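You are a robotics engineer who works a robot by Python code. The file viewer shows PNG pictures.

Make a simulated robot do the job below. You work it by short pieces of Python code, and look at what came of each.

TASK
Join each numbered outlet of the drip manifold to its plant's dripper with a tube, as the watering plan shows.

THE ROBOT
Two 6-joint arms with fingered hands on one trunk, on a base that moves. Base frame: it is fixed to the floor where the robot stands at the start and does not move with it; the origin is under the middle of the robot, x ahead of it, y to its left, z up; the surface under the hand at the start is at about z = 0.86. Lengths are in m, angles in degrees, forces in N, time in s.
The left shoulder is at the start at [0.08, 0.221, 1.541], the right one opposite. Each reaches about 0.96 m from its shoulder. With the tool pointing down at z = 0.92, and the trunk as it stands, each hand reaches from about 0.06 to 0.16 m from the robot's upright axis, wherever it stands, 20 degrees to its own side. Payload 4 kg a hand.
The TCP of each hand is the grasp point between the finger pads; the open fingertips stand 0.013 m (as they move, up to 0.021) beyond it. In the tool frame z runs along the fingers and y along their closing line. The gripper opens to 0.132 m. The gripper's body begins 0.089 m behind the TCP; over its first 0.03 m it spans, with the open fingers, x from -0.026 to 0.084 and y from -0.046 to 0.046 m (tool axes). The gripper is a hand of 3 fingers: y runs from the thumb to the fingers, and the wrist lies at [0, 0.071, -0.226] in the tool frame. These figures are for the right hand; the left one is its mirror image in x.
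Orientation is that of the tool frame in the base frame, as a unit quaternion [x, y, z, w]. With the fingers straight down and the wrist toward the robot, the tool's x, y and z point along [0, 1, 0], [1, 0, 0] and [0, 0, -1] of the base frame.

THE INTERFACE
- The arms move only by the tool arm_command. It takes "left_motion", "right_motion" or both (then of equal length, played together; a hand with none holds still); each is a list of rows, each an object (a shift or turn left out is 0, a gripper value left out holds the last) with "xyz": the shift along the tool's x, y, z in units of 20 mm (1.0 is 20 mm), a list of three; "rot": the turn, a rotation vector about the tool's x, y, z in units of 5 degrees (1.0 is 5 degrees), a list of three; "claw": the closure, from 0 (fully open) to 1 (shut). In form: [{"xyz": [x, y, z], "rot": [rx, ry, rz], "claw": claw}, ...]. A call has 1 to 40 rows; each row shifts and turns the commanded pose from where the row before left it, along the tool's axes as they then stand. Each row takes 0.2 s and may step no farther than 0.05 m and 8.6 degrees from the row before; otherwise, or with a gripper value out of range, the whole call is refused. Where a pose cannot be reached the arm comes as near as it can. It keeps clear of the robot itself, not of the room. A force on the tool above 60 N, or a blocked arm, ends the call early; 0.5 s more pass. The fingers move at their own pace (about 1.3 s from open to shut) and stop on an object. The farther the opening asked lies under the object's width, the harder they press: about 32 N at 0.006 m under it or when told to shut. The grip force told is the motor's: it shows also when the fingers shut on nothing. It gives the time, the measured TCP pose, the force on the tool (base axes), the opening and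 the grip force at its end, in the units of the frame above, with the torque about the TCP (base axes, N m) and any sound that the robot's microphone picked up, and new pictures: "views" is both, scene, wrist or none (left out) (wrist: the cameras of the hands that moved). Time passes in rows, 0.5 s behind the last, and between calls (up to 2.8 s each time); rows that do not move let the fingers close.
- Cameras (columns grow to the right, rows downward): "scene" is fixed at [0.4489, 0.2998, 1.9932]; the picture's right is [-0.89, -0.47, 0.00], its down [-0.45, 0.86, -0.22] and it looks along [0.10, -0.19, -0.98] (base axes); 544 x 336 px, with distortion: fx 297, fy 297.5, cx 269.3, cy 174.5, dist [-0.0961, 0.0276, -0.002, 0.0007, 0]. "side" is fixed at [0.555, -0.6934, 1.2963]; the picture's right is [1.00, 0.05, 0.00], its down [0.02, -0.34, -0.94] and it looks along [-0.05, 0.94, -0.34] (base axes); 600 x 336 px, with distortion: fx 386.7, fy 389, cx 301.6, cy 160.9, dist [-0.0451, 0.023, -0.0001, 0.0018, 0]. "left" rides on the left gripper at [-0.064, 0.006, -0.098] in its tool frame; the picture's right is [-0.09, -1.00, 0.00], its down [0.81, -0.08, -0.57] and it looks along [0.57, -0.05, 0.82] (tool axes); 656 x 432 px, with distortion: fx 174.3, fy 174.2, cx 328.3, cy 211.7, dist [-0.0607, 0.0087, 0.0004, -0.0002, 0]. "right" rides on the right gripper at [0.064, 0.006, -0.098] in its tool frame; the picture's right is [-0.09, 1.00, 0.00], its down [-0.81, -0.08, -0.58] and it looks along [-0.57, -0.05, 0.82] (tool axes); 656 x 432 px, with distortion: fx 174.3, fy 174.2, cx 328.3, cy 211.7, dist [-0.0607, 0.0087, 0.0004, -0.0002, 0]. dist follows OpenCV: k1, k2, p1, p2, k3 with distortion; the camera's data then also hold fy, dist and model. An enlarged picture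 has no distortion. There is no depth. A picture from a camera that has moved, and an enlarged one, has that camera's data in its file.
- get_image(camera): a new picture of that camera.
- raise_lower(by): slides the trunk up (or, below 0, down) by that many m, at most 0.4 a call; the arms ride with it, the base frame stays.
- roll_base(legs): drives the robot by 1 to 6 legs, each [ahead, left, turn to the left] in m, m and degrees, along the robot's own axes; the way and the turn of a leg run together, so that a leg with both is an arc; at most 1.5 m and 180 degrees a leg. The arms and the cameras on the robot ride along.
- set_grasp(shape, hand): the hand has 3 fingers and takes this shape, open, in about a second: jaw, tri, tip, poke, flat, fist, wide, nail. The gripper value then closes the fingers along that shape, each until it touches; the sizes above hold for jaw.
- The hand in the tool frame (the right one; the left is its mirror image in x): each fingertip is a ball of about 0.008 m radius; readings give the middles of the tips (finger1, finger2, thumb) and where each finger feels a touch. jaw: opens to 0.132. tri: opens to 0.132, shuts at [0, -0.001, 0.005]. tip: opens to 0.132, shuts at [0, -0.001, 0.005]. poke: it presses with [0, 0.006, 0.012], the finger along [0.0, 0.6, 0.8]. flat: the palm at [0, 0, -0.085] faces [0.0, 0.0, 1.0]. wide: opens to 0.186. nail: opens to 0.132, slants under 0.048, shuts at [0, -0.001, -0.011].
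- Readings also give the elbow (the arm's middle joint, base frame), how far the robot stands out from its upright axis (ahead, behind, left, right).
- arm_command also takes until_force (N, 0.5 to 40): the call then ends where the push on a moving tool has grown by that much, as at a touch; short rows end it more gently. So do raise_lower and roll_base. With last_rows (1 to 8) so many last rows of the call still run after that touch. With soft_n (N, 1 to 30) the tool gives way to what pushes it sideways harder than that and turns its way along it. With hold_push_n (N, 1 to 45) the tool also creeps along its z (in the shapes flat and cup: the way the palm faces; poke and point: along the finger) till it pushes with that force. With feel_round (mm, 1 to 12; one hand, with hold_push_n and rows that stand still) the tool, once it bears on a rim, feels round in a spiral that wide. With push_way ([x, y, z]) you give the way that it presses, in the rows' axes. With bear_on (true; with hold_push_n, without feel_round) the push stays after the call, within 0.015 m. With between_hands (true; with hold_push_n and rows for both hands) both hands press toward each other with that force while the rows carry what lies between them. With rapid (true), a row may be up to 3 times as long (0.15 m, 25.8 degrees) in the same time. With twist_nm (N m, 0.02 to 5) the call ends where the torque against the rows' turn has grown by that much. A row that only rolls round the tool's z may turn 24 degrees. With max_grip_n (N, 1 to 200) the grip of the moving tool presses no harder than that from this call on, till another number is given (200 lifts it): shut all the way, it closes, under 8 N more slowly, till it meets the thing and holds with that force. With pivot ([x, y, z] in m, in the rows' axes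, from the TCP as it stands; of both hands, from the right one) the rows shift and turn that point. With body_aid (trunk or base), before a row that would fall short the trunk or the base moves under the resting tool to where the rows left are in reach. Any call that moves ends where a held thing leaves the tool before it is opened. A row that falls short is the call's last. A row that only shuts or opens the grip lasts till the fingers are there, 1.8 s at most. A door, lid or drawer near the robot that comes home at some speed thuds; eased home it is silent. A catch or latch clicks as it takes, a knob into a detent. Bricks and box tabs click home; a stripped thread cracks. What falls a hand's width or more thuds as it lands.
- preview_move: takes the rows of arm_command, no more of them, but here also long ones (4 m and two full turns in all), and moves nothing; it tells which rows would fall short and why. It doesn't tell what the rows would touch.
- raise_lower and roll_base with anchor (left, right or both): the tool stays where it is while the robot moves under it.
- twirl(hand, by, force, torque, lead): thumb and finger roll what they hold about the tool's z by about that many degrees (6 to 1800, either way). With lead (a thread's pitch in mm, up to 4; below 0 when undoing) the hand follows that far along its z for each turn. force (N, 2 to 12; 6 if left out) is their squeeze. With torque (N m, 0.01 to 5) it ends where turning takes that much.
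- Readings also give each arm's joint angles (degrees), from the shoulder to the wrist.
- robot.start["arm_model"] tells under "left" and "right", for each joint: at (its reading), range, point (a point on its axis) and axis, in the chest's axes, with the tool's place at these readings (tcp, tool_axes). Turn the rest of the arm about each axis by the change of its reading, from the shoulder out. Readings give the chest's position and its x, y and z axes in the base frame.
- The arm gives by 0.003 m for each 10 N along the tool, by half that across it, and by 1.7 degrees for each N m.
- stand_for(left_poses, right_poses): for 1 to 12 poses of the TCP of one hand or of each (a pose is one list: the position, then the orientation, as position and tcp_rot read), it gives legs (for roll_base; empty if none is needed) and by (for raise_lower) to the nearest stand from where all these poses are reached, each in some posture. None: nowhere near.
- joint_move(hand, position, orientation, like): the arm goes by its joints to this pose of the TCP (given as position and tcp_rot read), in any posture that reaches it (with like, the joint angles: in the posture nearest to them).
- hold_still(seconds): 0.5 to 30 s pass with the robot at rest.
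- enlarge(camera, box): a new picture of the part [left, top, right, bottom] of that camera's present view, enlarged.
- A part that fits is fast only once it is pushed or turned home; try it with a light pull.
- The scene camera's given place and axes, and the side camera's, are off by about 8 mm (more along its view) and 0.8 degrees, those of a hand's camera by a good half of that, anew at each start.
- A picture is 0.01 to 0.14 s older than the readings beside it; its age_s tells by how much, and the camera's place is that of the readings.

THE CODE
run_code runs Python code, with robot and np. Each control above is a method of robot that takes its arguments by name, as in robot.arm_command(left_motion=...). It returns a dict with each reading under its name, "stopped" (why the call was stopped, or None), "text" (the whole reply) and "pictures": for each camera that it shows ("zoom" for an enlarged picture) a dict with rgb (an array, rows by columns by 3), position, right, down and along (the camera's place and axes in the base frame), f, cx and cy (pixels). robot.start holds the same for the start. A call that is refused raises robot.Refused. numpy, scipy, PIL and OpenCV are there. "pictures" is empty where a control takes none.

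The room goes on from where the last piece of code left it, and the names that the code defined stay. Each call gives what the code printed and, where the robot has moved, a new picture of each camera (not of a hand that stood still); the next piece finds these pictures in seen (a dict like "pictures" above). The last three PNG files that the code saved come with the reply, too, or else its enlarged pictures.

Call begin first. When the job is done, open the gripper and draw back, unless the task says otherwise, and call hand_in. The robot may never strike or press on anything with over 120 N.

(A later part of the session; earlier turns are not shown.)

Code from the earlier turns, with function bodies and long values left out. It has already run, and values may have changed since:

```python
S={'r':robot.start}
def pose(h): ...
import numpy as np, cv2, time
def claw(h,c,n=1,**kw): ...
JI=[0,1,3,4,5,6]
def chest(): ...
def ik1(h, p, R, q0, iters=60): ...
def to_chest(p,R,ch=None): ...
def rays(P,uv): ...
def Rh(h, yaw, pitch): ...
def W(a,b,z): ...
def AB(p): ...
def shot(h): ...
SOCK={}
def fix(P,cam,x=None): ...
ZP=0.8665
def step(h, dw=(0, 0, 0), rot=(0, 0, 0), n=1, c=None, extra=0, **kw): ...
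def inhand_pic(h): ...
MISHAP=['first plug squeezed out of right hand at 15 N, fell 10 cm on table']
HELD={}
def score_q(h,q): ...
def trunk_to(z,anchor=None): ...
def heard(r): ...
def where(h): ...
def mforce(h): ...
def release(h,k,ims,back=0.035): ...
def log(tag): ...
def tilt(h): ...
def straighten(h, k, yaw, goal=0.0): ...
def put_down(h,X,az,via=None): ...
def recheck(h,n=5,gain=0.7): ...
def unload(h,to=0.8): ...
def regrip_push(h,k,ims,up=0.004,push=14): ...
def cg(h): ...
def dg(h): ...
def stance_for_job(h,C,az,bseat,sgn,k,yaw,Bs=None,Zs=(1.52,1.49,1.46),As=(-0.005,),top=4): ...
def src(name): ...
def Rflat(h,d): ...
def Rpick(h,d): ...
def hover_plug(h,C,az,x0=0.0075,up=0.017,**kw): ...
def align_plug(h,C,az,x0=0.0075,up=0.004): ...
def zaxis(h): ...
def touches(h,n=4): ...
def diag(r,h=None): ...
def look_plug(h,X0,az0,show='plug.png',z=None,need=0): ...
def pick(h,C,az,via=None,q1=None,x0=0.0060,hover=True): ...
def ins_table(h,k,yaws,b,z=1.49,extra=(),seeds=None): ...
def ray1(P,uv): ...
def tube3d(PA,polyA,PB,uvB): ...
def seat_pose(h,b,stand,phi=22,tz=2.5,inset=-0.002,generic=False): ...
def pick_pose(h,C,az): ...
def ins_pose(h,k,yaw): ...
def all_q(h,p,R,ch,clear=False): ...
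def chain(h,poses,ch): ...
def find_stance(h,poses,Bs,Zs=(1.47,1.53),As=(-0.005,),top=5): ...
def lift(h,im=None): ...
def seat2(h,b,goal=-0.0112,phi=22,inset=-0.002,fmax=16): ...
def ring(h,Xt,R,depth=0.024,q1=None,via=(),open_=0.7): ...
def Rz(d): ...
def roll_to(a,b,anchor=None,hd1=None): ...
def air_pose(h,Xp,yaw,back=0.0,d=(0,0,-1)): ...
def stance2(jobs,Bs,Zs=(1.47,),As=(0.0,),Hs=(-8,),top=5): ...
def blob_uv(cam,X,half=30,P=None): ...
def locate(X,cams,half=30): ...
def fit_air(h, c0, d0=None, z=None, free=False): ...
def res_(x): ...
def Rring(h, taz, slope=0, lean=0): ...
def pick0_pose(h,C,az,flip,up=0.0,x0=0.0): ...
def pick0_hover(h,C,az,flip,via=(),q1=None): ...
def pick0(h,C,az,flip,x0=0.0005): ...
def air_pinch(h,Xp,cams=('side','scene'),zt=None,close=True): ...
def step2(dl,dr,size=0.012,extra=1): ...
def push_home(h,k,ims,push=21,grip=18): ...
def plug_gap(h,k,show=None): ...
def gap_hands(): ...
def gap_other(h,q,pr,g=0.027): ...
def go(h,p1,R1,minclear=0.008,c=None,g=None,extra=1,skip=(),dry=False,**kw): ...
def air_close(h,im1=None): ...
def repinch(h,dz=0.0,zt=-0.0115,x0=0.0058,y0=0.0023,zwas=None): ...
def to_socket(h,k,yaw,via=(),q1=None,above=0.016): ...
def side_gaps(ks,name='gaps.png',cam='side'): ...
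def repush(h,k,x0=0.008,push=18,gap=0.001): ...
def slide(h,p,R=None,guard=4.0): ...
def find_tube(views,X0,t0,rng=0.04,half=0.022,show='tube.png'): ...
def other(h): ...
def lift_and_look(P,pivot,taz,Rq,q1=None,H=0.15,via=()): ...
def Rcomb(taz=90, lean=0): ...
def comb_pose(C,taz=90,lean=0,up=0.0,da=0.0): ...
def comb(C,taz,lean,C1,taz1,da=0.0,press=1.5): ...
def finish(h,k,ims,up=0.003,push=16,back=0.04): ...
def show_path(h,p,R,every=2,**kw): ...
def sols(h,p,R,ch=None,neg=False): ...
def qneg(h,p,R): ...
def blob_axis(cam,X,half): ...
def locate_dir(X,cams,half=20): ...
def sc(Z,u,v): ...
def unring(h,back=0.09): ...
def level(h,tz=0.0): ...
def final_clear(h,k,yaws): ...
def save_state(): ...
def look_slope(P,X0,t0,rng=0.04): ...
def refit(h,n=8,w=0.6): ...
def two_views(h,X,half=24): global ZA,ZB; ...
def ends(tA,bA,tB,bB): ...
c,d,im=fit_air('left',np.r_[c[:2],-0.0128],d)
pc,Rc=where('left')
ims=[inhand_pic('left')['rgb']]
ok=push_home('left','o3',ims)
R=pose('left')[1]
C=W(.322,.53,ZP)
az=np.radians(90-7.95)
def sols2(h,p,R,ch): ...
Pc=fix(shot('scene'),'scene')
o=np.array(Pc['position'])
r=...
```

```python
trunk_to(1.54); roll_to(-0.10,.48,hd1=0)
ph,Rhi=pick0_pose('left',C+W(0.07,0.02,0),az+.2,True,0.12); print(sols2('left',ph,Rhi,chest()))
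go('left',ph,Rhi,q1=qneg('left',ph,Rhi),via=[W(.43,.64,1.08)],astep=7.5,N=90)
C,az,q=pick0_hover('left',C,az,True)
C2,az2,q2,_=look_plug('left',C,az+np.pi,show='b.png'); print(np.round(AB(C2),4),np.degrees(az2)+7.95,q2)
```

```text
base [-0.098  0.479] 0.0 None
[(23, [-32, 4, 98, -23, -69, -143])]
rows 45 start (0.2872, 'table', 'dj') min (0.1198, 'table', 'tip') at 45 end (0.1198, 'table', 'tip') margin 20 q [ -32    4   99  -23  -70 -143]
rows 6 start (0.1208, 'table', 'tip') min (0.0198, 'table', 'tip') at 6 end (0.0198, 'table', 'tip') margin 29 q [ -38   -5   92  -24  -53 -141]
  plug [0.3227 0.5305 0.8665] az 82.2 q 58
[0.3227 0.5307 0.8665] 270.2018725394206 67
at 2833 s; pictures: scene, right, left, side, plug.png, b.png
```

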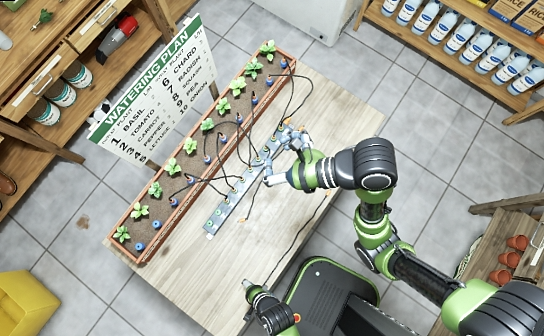

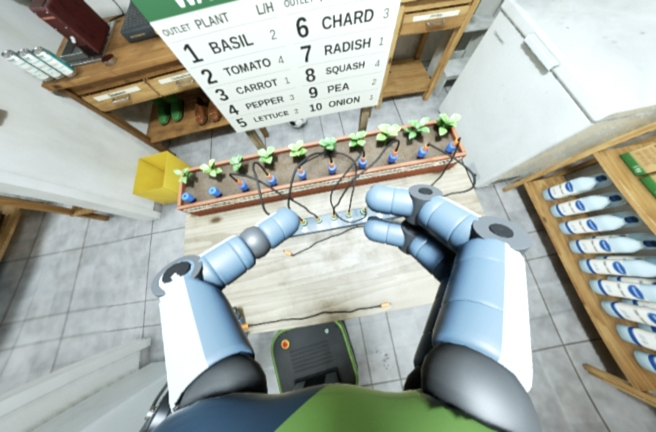

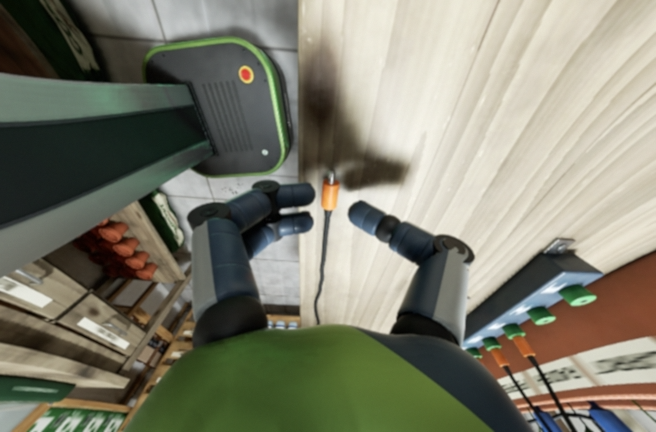

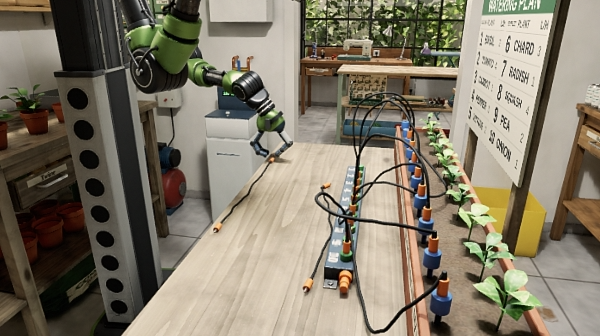

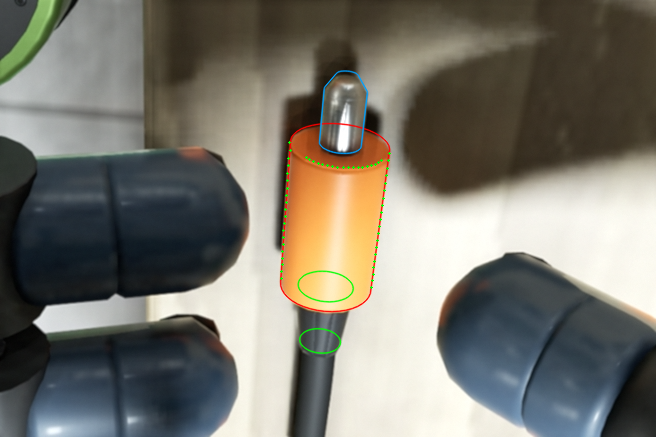

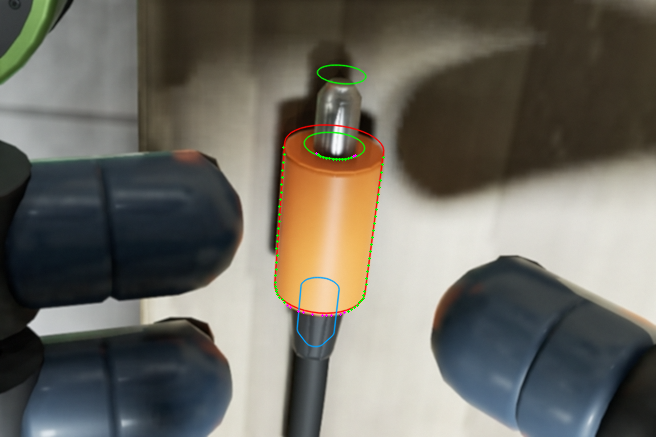

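```python
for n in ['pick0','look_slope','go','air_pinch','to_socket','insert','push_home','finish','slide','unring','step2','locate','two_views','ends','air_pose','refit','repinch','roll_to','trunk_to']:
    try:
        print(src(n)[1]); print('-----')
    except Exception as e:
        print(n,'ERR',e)
print(AB(C),az)
```

```text
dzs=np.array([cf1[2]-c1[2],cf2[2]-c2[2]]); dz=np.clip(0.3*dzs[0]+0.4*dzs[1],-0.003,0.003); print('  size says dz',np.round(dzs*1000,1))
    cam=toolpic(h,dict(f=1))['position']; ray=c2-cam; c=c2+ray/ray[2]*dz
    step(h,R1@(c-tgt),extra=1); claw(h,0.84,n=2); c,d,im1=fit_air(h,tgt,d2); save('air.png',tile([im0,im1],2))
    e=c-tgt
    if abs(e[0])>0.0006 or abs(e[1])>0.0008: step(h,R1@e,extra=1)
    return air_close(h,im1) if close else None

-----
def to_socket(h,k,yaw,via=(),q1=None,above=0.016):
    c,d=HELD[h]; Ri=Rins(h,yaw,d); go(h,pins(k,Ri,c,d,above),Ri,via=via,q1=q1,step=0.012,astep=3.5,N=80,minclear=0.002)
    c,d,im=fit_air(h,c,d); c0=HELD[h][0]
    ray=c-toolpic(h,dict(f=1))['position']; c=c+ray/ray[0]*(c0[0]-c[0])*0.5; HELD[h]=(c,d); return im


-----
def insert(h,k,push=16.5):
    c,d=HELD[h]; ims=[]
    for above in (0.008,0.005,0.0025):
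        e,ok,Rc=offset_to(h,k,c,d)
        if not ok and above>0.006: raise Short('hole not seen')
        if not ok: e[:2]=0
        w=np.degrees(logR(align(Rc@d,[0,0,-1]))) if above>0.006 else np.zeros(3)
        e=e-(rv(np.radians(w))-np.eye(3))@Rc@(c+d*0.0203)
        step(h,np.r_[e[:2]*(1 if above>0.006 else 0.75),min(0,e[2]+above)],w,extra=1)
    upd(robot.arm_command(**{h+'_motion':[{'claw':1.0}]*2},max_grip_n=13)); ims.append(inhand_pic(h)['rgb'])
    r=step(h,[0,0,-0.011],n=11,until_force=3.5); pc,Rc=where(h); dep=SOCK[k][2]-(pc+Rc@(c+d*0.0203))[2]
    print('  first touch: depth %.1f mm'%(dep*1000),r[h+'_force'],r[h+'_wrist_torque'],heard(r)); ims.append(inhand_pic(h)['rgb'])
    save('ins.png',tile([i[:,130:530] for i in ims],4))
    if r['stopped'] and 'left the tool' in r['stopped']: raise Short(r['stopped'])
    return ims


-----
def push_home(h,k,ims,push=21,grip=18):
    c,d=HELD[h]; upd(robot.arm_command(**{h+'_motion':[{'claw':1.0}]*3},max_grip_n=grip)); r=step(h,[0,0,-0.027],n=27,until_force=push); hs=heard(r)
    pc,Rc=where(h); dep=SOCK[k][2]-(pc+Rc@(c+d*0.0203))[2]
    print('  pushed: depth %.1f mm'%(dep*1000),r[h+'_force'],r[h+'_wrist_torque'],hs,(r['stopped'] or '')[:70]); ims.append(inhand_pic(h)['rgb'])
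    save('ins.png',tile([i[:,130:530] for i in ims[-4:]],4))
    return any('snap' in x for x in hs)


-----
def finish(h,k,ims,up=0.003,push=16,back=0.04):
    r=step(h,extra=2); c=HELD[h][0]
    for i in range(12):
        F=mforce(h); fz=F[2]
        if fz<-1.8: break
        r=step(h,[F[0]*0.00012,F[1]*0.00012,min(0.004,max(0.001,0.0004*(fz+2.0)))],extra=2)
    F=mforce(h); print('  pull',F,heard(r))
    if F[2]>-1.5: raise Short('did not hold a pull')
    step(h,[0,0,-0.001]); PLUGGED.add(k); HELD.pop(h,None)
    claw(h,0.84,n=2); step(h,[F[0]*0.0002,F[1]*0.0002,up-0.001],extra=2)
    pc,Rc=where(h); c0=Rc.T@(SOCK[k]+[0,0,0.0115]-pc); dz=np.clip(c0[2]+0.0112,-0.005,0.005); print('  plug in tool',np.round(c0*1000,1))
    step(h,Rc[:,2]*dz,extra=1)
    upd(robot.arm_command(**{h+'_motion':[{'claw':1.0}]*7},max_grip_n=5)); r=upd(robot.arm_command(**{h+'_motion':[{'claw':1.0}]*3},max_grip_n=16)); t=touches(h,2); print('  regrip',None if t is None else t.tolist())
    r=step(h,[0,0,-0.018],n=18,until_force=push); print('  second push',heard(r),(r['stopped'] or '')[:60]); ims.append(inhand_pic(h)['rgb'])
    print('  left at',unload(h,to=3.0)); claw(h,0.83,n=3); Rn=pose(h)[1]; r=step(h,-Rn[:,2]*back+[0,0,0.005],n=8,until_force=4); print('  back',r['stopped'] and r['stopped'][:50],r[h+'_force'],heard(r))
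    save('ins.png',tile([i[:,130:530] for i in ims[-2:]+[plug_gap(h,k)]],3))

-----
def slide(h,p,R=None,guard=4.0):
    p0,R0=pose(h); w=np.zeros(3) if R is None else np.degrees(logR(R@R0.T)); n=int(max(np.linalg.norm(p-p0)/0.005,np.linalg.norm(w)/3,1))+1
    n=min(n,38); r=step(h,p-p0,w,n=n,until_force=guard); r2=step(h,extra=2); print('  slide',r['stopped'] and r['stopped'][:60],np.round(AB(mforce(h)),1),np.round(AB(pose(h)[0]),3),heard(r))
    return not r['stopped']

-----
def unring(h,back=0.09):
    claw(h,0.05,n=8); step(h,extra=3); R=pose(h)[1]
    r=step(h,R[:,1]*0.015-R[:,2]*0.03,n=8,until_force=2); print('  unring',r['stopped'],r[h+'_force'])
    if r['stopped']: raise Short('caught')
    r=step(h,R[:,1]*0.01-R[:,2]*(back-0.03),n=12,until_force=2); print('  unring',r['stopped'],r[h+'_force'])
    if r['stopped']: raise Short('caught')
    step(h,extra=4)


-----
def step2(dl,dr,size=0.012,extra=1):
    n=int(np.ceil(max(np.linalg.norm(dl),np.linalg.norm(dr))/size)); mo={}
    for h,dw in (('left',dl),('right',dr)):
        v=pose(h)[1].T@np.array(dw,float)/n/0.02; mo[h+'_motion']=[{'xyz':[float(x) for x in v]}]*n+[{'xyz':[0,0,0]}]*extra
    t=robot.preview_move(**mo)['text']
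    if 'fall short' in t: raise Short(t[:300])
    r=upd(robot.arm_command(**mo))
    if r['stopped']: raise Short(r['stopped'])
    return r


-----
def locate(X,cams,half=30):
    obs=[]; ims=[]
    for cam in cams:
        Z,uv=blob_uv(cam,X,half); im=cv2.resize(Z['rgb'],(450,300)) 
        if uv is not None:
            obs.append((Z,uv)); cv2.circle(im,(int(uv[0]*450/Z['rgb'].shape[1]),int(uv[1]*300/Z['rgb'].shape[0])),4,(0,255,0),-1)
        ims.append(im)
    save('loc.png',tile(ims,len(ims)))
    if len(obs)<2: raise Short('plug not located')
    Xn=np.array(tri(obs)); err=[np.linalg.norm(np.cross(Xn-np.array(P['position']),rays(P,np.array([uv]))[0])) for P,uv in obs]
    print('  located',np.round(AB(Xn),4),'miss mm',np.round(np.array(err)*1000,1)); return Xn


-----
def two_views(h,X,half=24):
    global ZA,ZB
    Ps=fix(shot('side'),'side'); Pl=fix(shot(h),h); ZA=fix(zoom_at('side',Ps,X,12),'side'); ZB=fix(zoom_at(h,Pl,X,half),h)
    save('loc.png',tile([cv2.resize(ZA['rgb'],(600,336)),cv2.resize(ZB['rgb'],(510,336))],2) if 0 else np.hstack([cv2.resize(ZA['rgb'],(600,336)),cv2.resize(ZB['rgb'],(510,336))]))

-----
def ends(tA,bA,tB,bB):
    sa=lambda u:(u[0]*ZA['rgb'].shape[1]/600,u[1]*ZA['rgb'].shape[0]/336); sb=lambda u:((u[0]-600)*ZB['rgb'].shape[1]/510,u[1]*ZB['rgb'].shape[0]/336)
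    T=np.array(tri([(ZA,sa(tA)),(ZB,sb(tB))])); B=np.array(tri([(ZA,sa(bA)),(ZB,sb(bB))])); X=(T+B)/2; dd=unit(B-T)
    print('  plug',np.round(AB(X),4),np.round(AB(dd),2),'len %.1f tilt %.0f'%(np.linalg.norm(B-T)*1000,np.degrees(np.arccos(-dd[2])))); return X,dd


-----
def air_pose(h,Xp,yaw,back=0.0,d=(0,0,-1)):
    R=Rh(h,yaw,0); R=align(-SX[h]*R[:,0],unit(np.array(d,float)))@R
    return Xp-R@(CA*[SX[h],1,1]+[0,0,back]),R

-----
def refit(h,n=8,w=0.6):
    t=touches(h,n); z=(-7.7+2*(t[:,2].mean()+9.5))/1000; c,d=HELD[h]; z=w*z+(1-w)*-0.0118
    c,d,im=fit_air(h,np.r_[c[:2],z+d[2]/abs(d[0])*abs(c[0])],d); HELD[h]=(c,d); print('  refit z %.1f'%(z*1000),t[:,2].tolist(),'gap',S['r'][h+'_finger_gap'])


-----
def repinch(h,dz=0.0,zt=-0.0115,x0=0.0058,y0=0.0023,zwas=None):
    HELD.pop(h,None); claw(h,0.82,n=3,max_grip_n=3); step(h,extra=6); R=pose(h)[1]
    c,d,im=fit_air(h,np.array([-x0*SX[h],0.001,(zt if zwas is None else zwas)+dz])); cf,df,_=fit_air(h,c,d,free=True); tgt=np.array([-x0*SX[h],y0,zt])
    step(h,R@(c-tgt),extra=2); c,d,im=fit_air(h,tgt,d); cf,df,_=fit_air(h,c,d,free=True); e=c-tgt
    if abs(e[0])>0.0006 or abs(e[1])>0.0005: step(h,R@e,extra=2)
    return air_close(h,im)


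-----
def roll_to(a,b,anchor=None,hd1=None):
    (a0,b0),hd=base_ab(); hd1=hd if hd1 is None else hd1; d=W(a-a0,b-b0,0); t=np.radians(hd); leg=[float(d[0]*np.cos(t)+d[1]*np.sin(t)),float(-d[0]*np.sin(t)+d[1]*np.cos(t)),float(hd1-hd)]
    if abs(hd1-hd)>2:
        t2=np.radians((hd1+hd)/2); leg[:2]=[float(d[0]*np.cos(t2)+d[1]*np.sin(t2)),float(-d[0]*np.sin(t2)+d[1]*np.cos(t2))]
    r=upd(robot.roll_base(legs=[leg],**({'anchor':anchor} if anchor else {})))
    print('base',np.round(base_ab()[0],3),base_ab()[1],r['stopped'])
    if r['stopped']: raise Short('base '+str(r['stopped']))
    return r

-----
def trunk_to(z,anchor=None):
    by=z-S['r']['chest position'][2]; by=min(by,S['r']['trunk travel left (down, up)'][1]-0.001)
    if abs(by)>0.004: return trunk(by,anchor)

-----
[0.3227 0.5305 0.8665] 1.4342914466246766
at 2833 s; pictures: none, as the robot has not moved
```

```python
C,az=pick0('left',C,az,True,x0=0.0003)
step('left',W(.01,0,.03),n=5)
print(touches('left',2), AB(pose('left')[0]))
```

```text
plug [0.3227 0.5305 0.8665] az 82.1 q 57 corr [ -1.    0.  -16.2] [-0.1  0.2 -0.3]
  plug [0.3226 0.5267 0.8665] az 82.3 q 52 corr [ 0.4 -1.6 -0.2] [ 0.2 -0.3  0.4]
  touches [[-11.0, 6.3, -9.1], [10.2, 6.7, -8.6], [0.4, -5.8, -10.0]] gap 0.0086
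[[-10.9   5.8 -10.2]
 [ 10.    5.9  -9.1]
 [  0.2  -5.8 -10.2]] [0.3318 0.5294 0.8932]
at 2845 s; pictures: scene, left, side, plug.png, pinch.png
```

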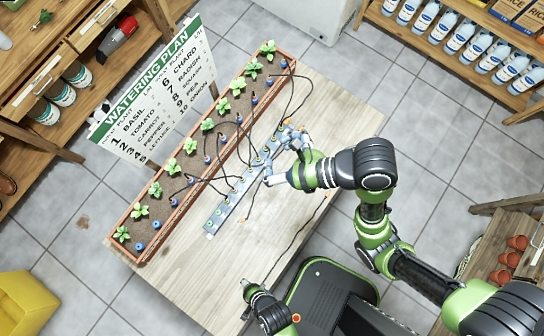

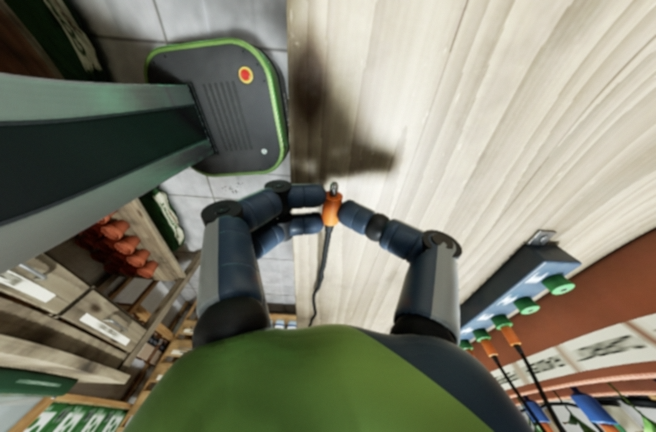

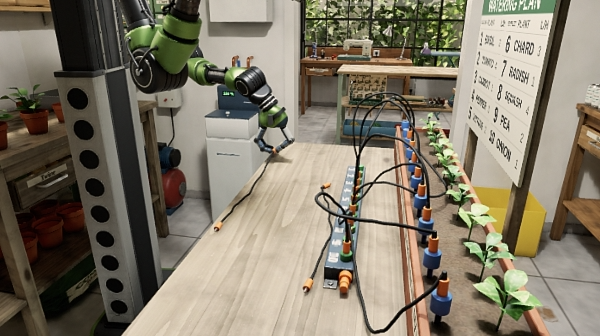

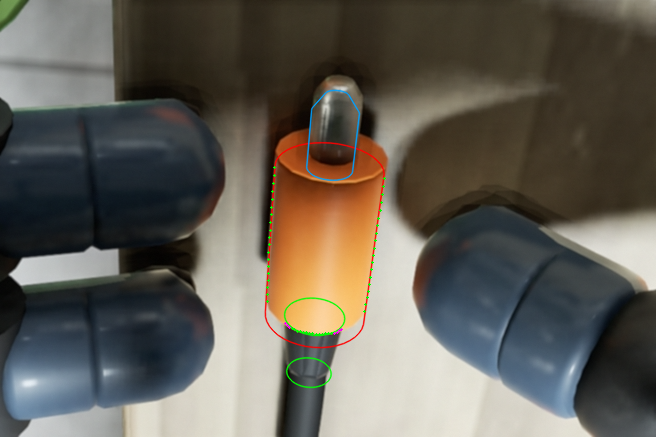

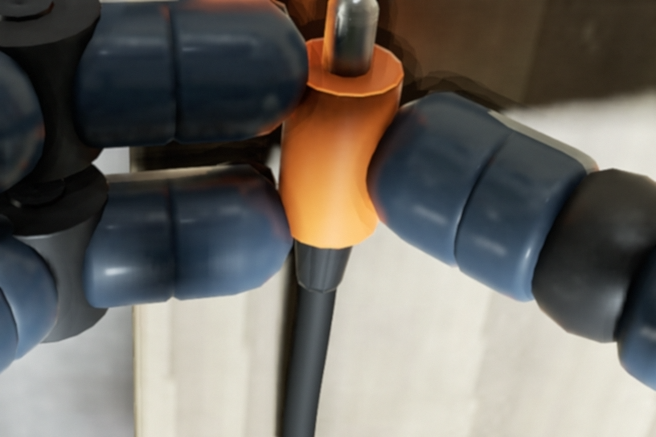

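```python
R1=Rz(10)@pose('left')[1]
go('left',W(.45,.58,1.01),R1,step=.012)
print(touches('left',2), AB(pose('left')[0]), S['r']['left_joints'] if 'left_joints' in S['r'] else [k for k in S['r']])
X0=W(.43,.46,.955)
Xt,t,ts=look_slope('left',X0,W(0,-.68,0)-np.array([0,0,.73]))
print(AB(Xt),AB(t))
```

```text
rows 15 start (0.0341, 'table', 'tip') min (0.0419, 'table', 'tip') at 1 end (0.1509, 'table', 'tip') margin 21 q [ -26   11   94  -19  -70 -151]
[[-10.9   6.6  -9.6]
 [ 10.    6.4  -9.2]
 [ -0.7  -5.8 -10.1]] [0.45   0.5793 1.0088] ['stopped', 'text', 'time', 'left_position', 'left_tcp_rot', 'left_force', 'left_wrist_torque', 'left_finger_gap', 'left_finger_force', 'left_shape', 'left_fingertips', 'left_joint angles', 'left_elbow', 'right_position', 'right_tcp_rot', 'right_force', 'right_wrist_torque', 'right_finger_gap', 'right_finger_force', 'right_shape', 'right_fingertips', 'right_joint angles', 'right_elbow', 'trunk travel left (down, up)', 'robot x, y, heading', 'stands out', 'chest position', 'chest axes', 'pictures', 'arm_model', 'left_mean force', 'right_mean force', "right joints allow a turn about the tool's z of", "left joints allow a turn about the tool's z of", 'right hand out of reach, approached as far as the arm can', 'stopped in row 9 (right hand)', 'right_touch', 'stopped in row 1 (right hand)', 'stopped in row 11 (right hand)', 'stopped in row 6 (right hand)', 'stopped in row 12 (right hand)', 'stopped in row 4 (right hand)', 'stopped in row 8 (right hand)', 'heard', 'stopped in row 7 (right hand)', 'stopped in row 10 (right hand)', 'stopped in row 17 (right hand)', 'stopped in row 5 (right hand)', 'stopped in row 3 (right hand)', 'stopped in row 20 (right hand)', 'left_touch', 'stopped in row 9 (left hand)', 'stopped in row 19 (left hand)', 'stopped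 in row 19 (right hand)', 'stopped in row 14 (right hand)', 'stopped in row 15 (right hand)', 'stopped in row 7 (left hand)', 'stopped in row 20 (left hand)', 'stopped in row 14 (left hand)', 'stopped in row 18 (right hand)', 'stopped in row 21 (right hand)', 'stopped in row 15 (left hand)', 'stopped in row 16 (left hand)', 'stopped in row 8 (left hand)', 'stopped in row 21 (left hand)', 'stopped in row 18 (left hand)', 'stopped in row 12 (left hand)', 'stopped in row 22 (left hand)', 'stopped in row 6 (left hand)', 'stopped in row 11 (left hand)', 'stopped in row 17 (left hand)']
  tube at [0.453 0.455 0.959] dir [-0.23 -0.84 -0.49] scores [0.24 0.98 1.  ] off mm [23. -5.  4.]
[0.4535 0.4552 0.9594] [-0.2329 -0.8394 -0.4911]
at 2849 s; pictures: scene, left, side, tube.png
```

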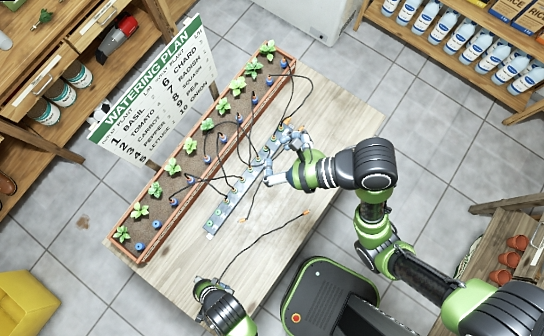

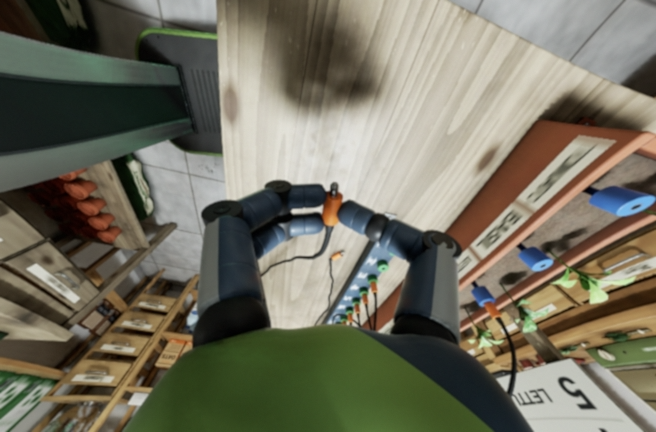

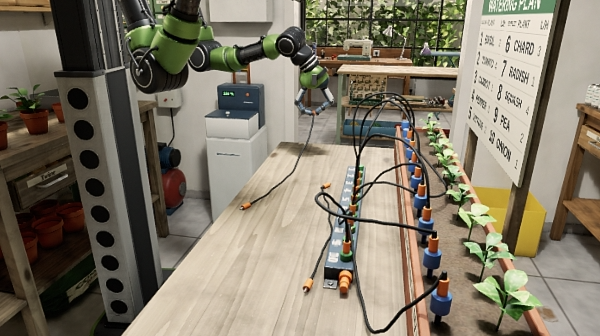

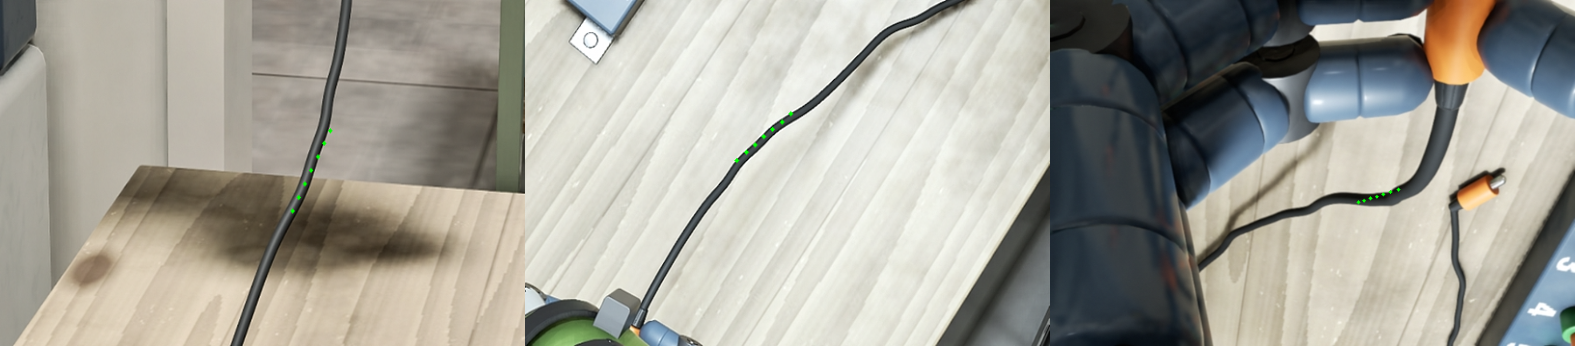

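```python
for taz in (-68,-76,-84,-92):
  for lean in (15,):
    Rq=Rring('right',taz,32,lean)
    for nm,p in (('pre',Xt-Rq[:,2]*.05),('in',Xt+Rq[:,2]*.03)):
        try:
            c=[(s,q) for s,q in all_q('right',p,Rq,chest()) if q[5]<0]
            s,q=max(c,key=lambda t:t[0]); print(taz,lean,nm,round(s,1),np.round(q))
        except Exception as e: print(taz,lean,nm,e)
print(S['r']['right_joint angles'])
```

```text
-68 15 pre 7.3 [  5.  -3.   0. 100.  44. -53. 165.]
-68 15 in 11.5 [ -2.  -0.   0.  87.  47. -40. 160.]
-76 15 pre max() iterable argument is empty
-76 15 in max() iterable argument is empty
-84 15 pre max() iterable argument is empty
-84 15 in max() iterable argument is empty
-92 15 pre max() iterable argument is empty
-92 15 in max() iterable argument is empty
[29.1, 16.6, 0.0, 137.3, 52.5, -103.9, 93.2]
at 2849 s; pictures: none, as the robot has not moved
```

```python
go('left',W(.385,.575,1.015),pose('left')[1],step=.012)
X0=W(.405,.455,.96)
Xt,t,ts=look_slope('left',X0,W(0,-.84,0)-np.array([0,0,.5]))
print(AB(Xt),AB(t))
Rq=Rring('right',-68,32,15)
for nm,p in (('pre',Xt-Rq[:,2]*.05),('in',Xt+Rq[:,2]*.03)):
    try:
        c=[(s,q) for s,q in all_q('right',p,Rq,chest()) if q[5]<0]
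        s,q=max(c,key=lambda t:t[0]); print(nm,round(s,1),np.round(q))
    except Exception as e: print(nm,e)
```

```text
rows 6 start (0.1498, 'table', 'tip') min (0.1509, 'table', 'tip') at 1 end (0.156, 'table', 'tip') margin 21 q [ -29    2  107  -21  -74 -149]
  tube at [0.408 0.458 0.955] dir [ 0.   -0.8  -0.59] scores [0.48 0.99 0.47] off mm [ 3.  3. -5.]
[0.4075 0.4578 0.9553] [ 0.     -0.8041 -0.5944]
pre 7.0 [  4. -10.   0. 106.  44. -52. 165.]
in 9.9 [ -4.  -7.   0.  93.  46. -38. 162.]
at 2854 s; pictures: scene, left, side, tube.png
```

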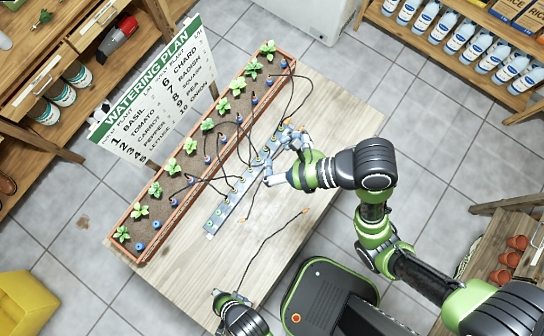

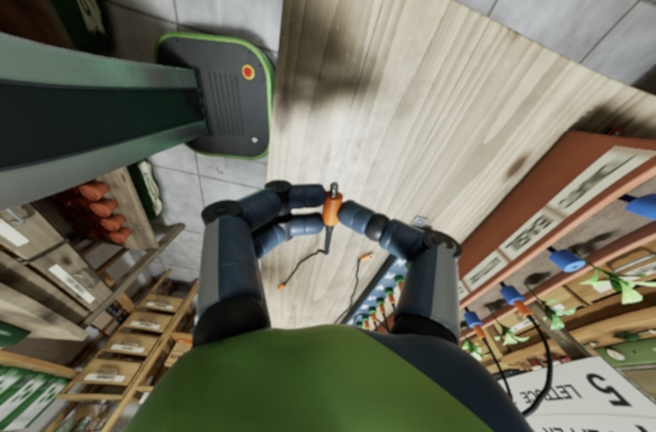

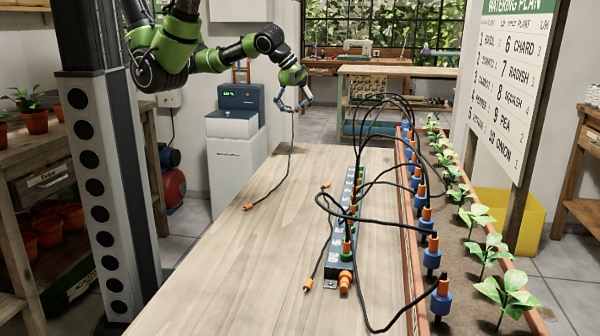

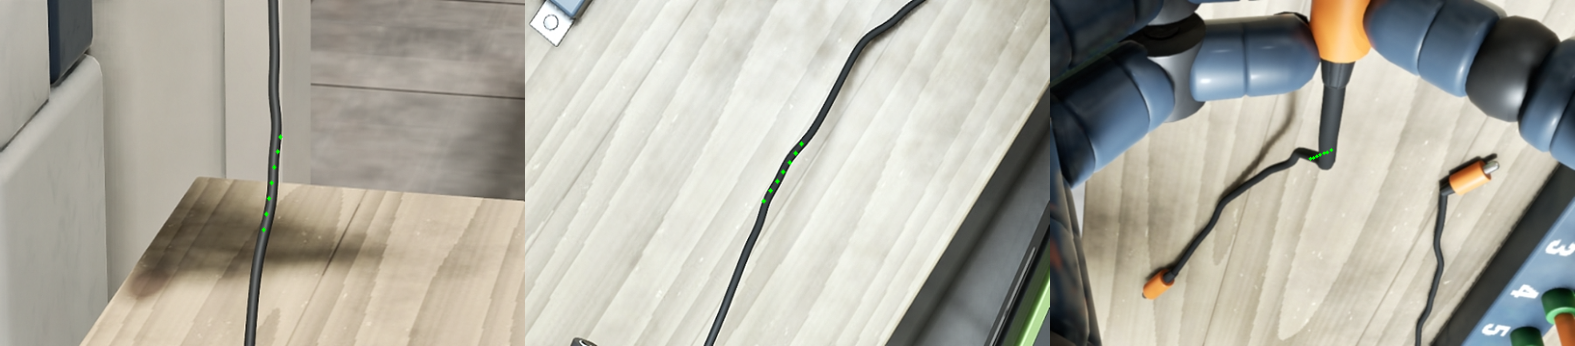

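```python
Rq=Rring('right',-68,35,15)
claw('right',.7,n=2,max_grip_n=5)
p=Xt-Rq[:,2]*.05
go('right',p,Rq,q1=qneg('right',p,Rq),via=[W(.42,.36,1.18)],dry=True)
```

```text
[0.505 0.195 1.341] z [ 0.76 -0.2  -0.62] [  29   17  137   52 -104   93] (0.2785, 'table', 'elbow')
[0.497 0.21  1.326] z [ 0.73 -0.17 -0.66] [  28   14  138   52 -102   98] (0.2785, 'table', 'elbow')
[0.489 0.225 1.312] z [ 0.7  -0.13 -0.7 ] [  26   12  138   52 -100  102] (0.2795, 'table', 'elbow')
[0.482 0.24  1.297] z [ 0.67 -0.09 -0.74] [ 25  10 139  52 -98 107] (0.2815, 'table', 'elbow')
[0.474 0.255 1.283] z [ 0.64 -0.05 -0.77] [ 24   8 139  52 -96 111] (0.2845, 'table', 'elbow')
[0.466 0.27  1.268] z [ 0.6  -0.01 -0.8 ] [ 22   6 139  51 -94 115] (0.2885, 'table', 'elbow')
[0.459 0.285 1.254] z [ 0.56  0.03 -0.82] [ 21   4 138  51 -92 119] (0.2933, 'table', 'elbow')
[0.451 0.299 1.239] z [ 0.53  0.08 -0.85] [ 19   2 138  50 -89 123] (0.2968, 'table', 'fore')
[0.444 0.314 1.225] z [ 0.49  0.13 -0.86] [ 18   0 137  50 -87 127] (0.2989, 'table', 'fore')
[0.436 0.329 1.21 ] z [ 0.45  0.17 -0.88] [ 16  -2 137  49 -84 131] (0.3018, 'table', 'fore')
[0.428 0.344 1.196] z [ 0.41  0.22 -0.88] [ 15  -4 136  48 -82 135] (0.3032, 'po4', 'dj')
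[0.421 0.359 1.181] z [ 0.37  0.27 -0.89] [ 13  -5 135  48 -79 139] (0.2959, 'table', 'dj')
[0.419 0.367 1.161] z [ 0.33  0.31 -0.89] [ 12  -7 132  48 -76 142] (0.2757, 'table', 'dj')
[0.417 0.375 1.14 ] z [ 0.3   0.35 -0.89] [ 12  -8 129  48 -73 144] (0.2545, 'table', 'dj')
[0.415 0.382 1.119] z [ 0.26  0.39 -0.88] [ 11  -9 126  48 -70 147] (0.2336, 'table', 'dj')
[0.414 0.39  1.099] z [ 0.23  0.43 -0.87] [ 11  -9 123  48 -67 149] (0.2131, 'table', 'dj')
[0.412 0.397 1.078] z [ 0.2   0.47 -0.86] [ 10 -10 120  48 -64 152] (0.1929, 'table', 'dj')
[0.411 0.405 1.057] z [ 0.18  0.51 -0.84] [  9 -10 116  48 -62 155] (0.1731, 'table', 'dj')
[0.409 0.412 1.036] z [ 0.15  0.54 -0.83] [  8 -10 113  48 -59 158] (0.1535, 'table', 'dj')
[0.407 0.42  1.016] z [ 0.13  0.57 -0.81] [  7 -10 109  48 -56 160] (0.1343, 'table', 'dj')
[0.406 0.427 0.995] z [ 0.12  0.6  -0.79] [  7 -10 106  48 -53 163] (0.1152, 'table', 'dj')
rows 20 start (0.2785, 'table', 'elbow') min (0.1152, 'table', 'dj') at 20 end (0.1152, 'table', 'dj') margin 8 q [  7 -10 106  48 -53 163]
every row is in reach
right fingertips at the last pose, as now bent (base frame): [[0.435, 0.348, 0.989], [0.431, 0.367, 1.003], [0.488, 0.362, 1.009]]
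at 2859 s; pictures: scene, side
```

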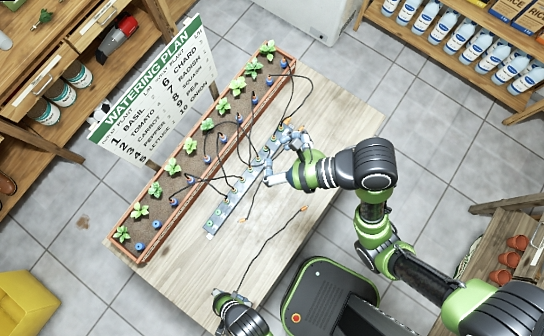

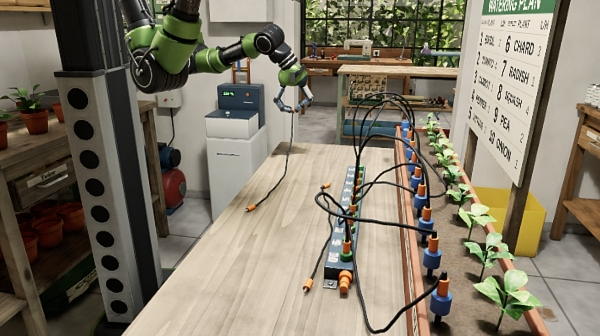

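```python
go('right',p,Rq,q1=qneg('right',p,Rq),via=[W(.42,.36,1.18)])
print(touches('left',2))
```

```text
rows 20 start (0.2785, 'table', 'elbow') min (0.1152, 'table', 'dj') at 20 end (0.1152, 'table', 'dj') margin 8 q [  7 -10 106  48 -53 163]
[[-11.1   5.5  -9.9]
 [ 10.1   6.3  -9. ]
 [  0.2  -5.7  -9.9]]
at 2867 s; pictures: scene, right, side
```

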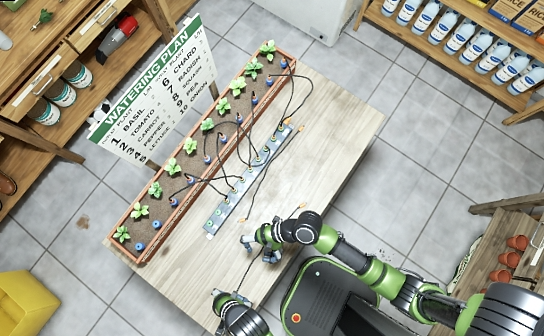

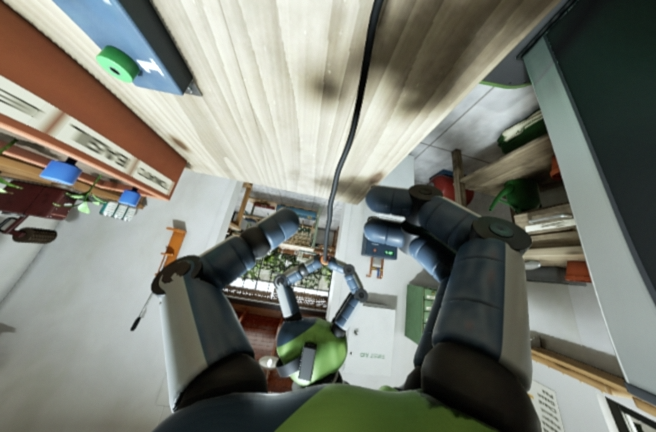

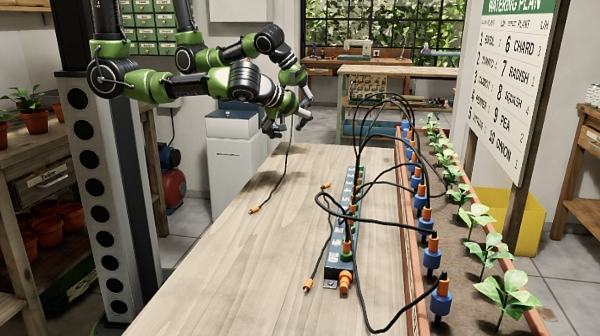

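```python
go('right',Xt+Rq[:,2]*.03,Rq,minclear=.003,step=.012)
claw('right',1.0,n=5,max_grip_n=5)
print(S['r']['right_finger_gap'],touches('right',2))
go('right',W(.42,.425,1.02),Rring('right',-62,20,22),step=.012)
print(touches('left',2))
```

```text
rows 7 start (0.1148, 'table', 'dj') min (0.052, 'table', 'dj') at 7 end (0.052, 'table', 'dj') margin 9 q [ -2  -7  93  51 -40 160]
0.0 None
rows 10 start (0.0563, 'table', 'dj') min (0.0649, 'table', 'dj') at 1 end (0.1436, 'table', 'dj') margin 13 q [  2 -11 112  40 -48 158]
[[-11.1   6.   -9.2]
 [ 10.2   5.8  -9.8]
 [ -0.4  -6.   -9.6]]
at 2879 s; pictures: scene, right, side
```

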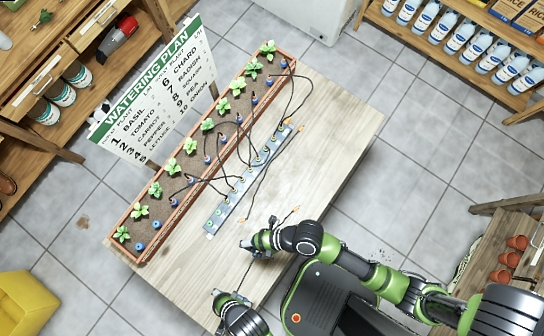

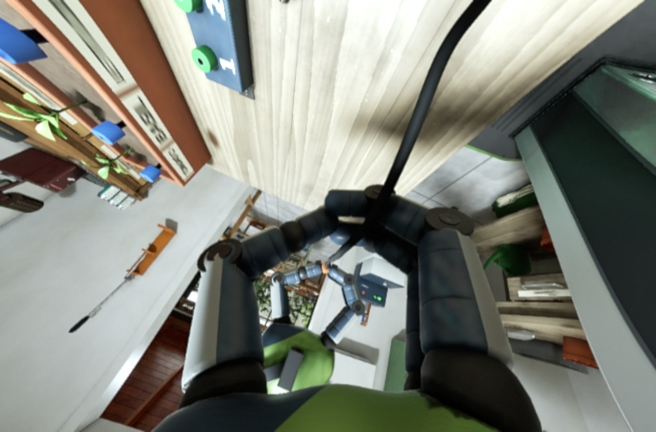

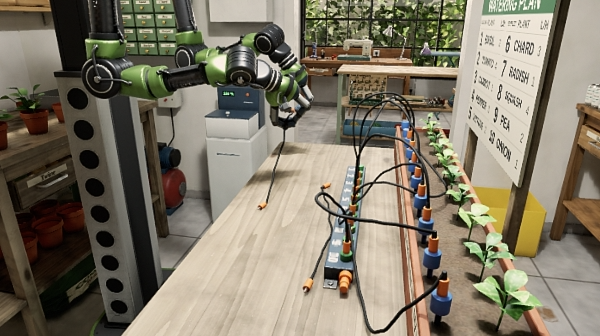

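```python
claw('left',.7,n=4); step('left',W(0,0,.03),n=4); step('left',W(0,.07,.04),n=6)
go('right',W(.44,.43,1.14),Rring('right',-56,5,32),step=.012)
go('right',W(.46,.43,1.27),Rring('right',-48,0,38),step=.012)
```

```text
rows 12 start (0.1428, 'table', 'dj') min (0.1525, 'table', 'dj') at 1 end (0.2602, 'table', 'dj') margin 14 q [ -3 -10 129  31 -52 157]
rows 12 start (0.2593, 'table', 'dj') min (0.2682, 'po3', 'dj') at 1 end (0.2942, 'table', 'fore') margin 10 q [  1   3 137  37 -69 157]
at 2891 s; pictures: scene, right, left, side
```

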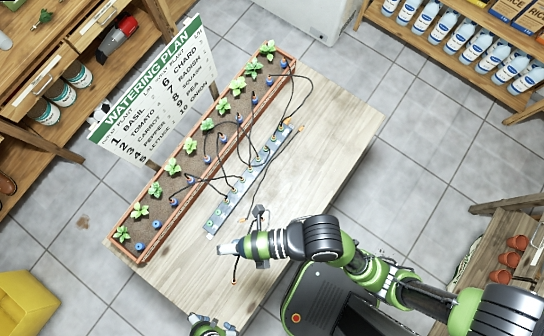

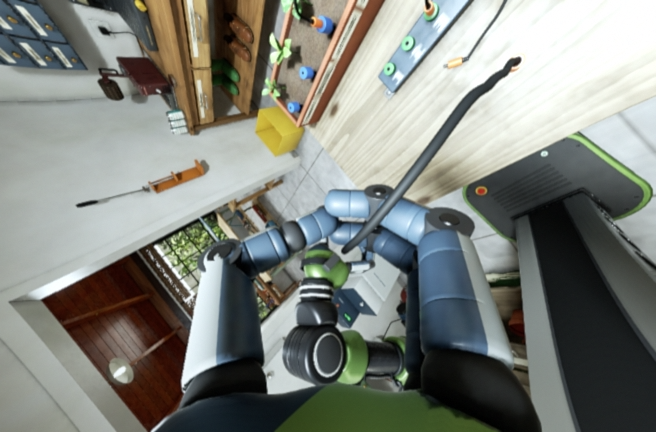

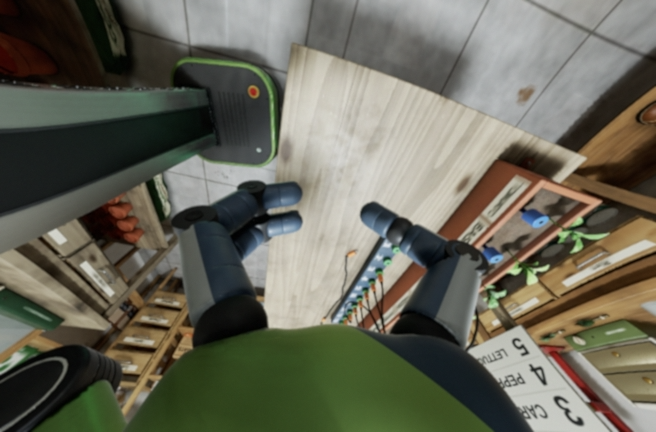

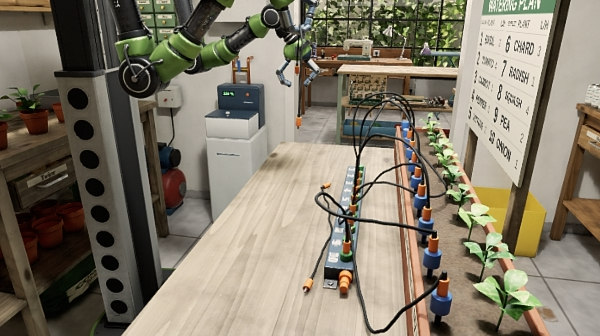

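```python
pp_=W(.54,.79,1.15); Rp=Rh('left',5,50)
go('left',pp_,Rp,q1=qneg('left',pp_,Rp),via=[W(.43,.76,1.13)],astep=7.5,N=90,dry=True);
```

```text
[0.385 0.645 1.086] z [ 0. -0. -1.] [ -19    3  118  -14  -83 -162] (0.2269, 'table', 'tip')
[0.387 0.65  1.088] z [-0.   -0.07 -1.  ] [ -16    3  119  -12  -83 -158] (0.2281, 'table', 'tip')
[0.389 0.654 1.09 ] z [ 0.   -0.15 -0.99] [ -14    3  119   -9  -83 -154] (0.2295, 'table', 'tip')
[0.39  0.659 1.091] z [ 0.01 -0.22 -0.98] [ -12    2  120   -7  -84 -150] (0.2308, 'table', 'tip')
[0.392 0.664 1.093] z [ 0.02 -0.29 -0.96] [  -9    2  120   -5  -84 -146] (0.2316, 'table', 'tip')
[0.394 0.669 1.095] z [ 0.04 -0.36 -0.93] [  -7    2  120   -3  -84 -142] (0.2323, 'table', 'tip')
[0.396 0.674 1.097] z [ 0.06 -0.42 -0.91] [  -4    2  120   -1  -84 -138] (0.2327, 'table', 'tip')
[0.398 0.678 1.099] z [ 0.09 -0.48 -0.87] [  -2    1  120    1  -84 -134] (0.2329, 'table', 'tip')
[0.4   0.683 1.101] z [ 0.12 -0.53 -0.84] [   0    1  120    3  -84 -130] (0.233, 'table', 'tip')
[0.402 0.688 1.102] z [ 0.15 -0.58 -0.8 ] [   2    0  120    5  -84 -126] (0.233, 'table', 'tip')
[0.404 0.693 1.104] z [ 0.18 -0.62 -0.76] [   4    0  120    6  -84 -122] (0.2317, 'table', 'dj')
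[0.406 0.698 1.106] z [ 0.22 -0.66 -0.72] [   6    0  119    8  -83 -117] (0.2297, 'table', 'dj')
[0.407 0.703 1.108] z [ 0.27 -0.69 -0.67] [   7   -1  119   10  -83 -113] (0.2276, 'table', 'dj')
[0.409 0.707 1.11 ] z [ 0.31 -0.72 -0.62] [   9   -1  119   12  -83 -108] (0.2255, 'table', 'dj')
[0.411 0.712 1.112] z [ 0.36 -0.73 -0.58] [  10   -2  119   13  -83 -104] (0.2234, 'table', 'dj')
[0.413 0.717 1.114] z [ 0.4  -0.74 -0.53] [ 12  -3 118  15 -83 -99] (0.2214, 'table', 'dj')
[0.415 0.722 1.115] z [ 0.45 -0.75 -0.49] [ 13  -3 118  16 -83 -94] (0.2194, 'table', 'dj')
[0.417 0.727 1.117] z [ 0.5  -0.74 -0.44] [ 14  -4 118  17 -83 -89] (0.2177, 'table', 'dj')
[0.419 0.731 1.119] z [ 0.55 -0.73 -0.4 ] [ 15  -4 118  19 -83 -84] (0.2162, 'table', 'dj')
[0.421 0.736 1.121] z [ 0.6  -0.72 -0.36] [ 16  -5 118  20 -83 -79] (0.215, 'table', 'dj')
[0.423 0.741 1.123] z [ 0.64 -0.69 -0.33] [ 16  -5 118  21 -83 -74] (0.2141, 'table', 'dj')
[0.424 0.746 1.125] z [ 0.69 -0.66 -0.3 ] [ 17  -6 118  22 -83 -69] (0.2133, 'table', 'mj')
[0.426 0.751 1.126] z [ 0.73 -0.63 -0.27] [ 17  -6 118  23 -83 -63] (0.2121, 'table', 'mj')
[0.428 0.756 1.128] z [ 0.77 -0.59 -0.25] [ 18  -7 118  25 -83 -58] (0.2114, 'table', 'mj')
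[0.43 0.76 1.13] z [ 0.8  -0.55 -0.23] [ 18  -7 118  26 -83 -52] (0.2111, 'table', 'mj')
[0.436 0.762 1.131] z [ 0.84 -0.5  -0.21] [ 17  -7 118  26 -83 -46] (0.2104, 'table', 'mj')
[0.441 0.763 1.132] z [ 0.87 -0.46 -0.2 ] [ 16  -7 118  27 -83 -39] (0.2105, 'table', 'mj')
[0.446 0.764 1.133] z [ 0.89 -0.41 -0.2 ] [ 15  -7 118  28 -82 -33] (0.2114, 'table', 'mj')
[0.451 0.766 1.134] z [ 0.91 -0.36 -0.2 ] [ 15  -7 118  28 -82 -26] (0.2131, 'table', 'mj')
[0.456 0.767 1.135] z [ 0.93 -0.31 -0.21] [ 14  -7 117  29 -82 -20] (0.2156, 'table', 'mj')
[0.462 0.769 1.136] z [ 0.94 -0.26 -0.22] [ 13  -6 117  30 -82 -13] (0.2186, 'table', 'mj')
[0.467 0.77  1.137] z [ 0.95 -0.21 -0.24] [ 12  -6 117  30 -82  -7] (0.2223, 'table', 'mj')
[0.472 0.771 1.138] z [ 0.95 -0.17 -0.26] [ 11  -5 117  31 -82   0] (0.2265, 'table', 'mj')
[0.477 0.773 1.139] z [ 0.95 -0.12 -0.28] [ 10  -4 117  31 -82   7] (0.2314, 'table', 'mj')
[0.483 0.774 1.14 ] z [ 0.95 -0.08 -0.31] [ 10  -3 116  32 -82  13] (0.2367, 'table', 'mj')
[0.488 0.776 1.141] z [ 0.94 -0.04 -0.35] [  9  -2 116  33 -82  20] (0.2415, 'table', 'dj')
[0.493 0.777 1.141] z [ 0.92 -0.01 -0.39] [  8  -1 115  34 -83  26] (0.2464, 'table', 'dj')
[0.498 0.779 1.142] z [ 0.9   0.02 -0.43] [  8   1 115  34 -83  33] (0.2515, 'table', 'dj')
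[0.503 0.78  1.143] z [ 0.88  0.04 -0.47] [  8   2 114  35 -83  39] (0.2569, 'table', 'dj')
[0.509 0.781 1.144] z [ 0.86  0.06 -0.51] [  7   4 113  36 -83  46] (0.2624, 'table', 'dj')
[0.514 0.783 1.145] z [ 0.83  0.07 -0.56] [  7   5 112  37 -84  52] (0.268, 'table', 'dj')
[0.519 0.784 1.146] z [ 0.8   0.08 -0.6 ] [  7   7 111  38 -84  58] (0.2676, 'planter', 'dj')
[0.524 0.786 1.147] z [ 0.76  0.08 -0.64] [  7   9 110  39 -84  64] (0.2652, 'planter', 'dj')
[0.53  0.787 1.148] z [ 0.72  0.08 -0.69] [  7  11 108  40 -84  70] (0.263, 'planter', 'tip')
[0.535 0.789 1.149] z [ 0.68  0.07 -0.73] [  8  13 107  41 -84  76] (0.2609, 'planter', 'tip')
[0.54 0.79 1.15] z [ 0.64  0.06 -0.77] [  8  15 105  42 -84  81] (0.259, 'planter', 'tip')
rows 45 start (0.2269, 'table', 'tip') min (0.2104, 'table', 'mj') at 25 end (0.259, 'planter', 'tip') margin 14 q [  8  15 105  42 -84  81]
every row is in reach
left fingertips at the last pose, as now bent (base frame): [[0.617, 0.725, 1.171], [0.604, 0.734, 1.153], [0.602, 0.677, 1.142]]
at 2892 s; pictures: scene, side
```

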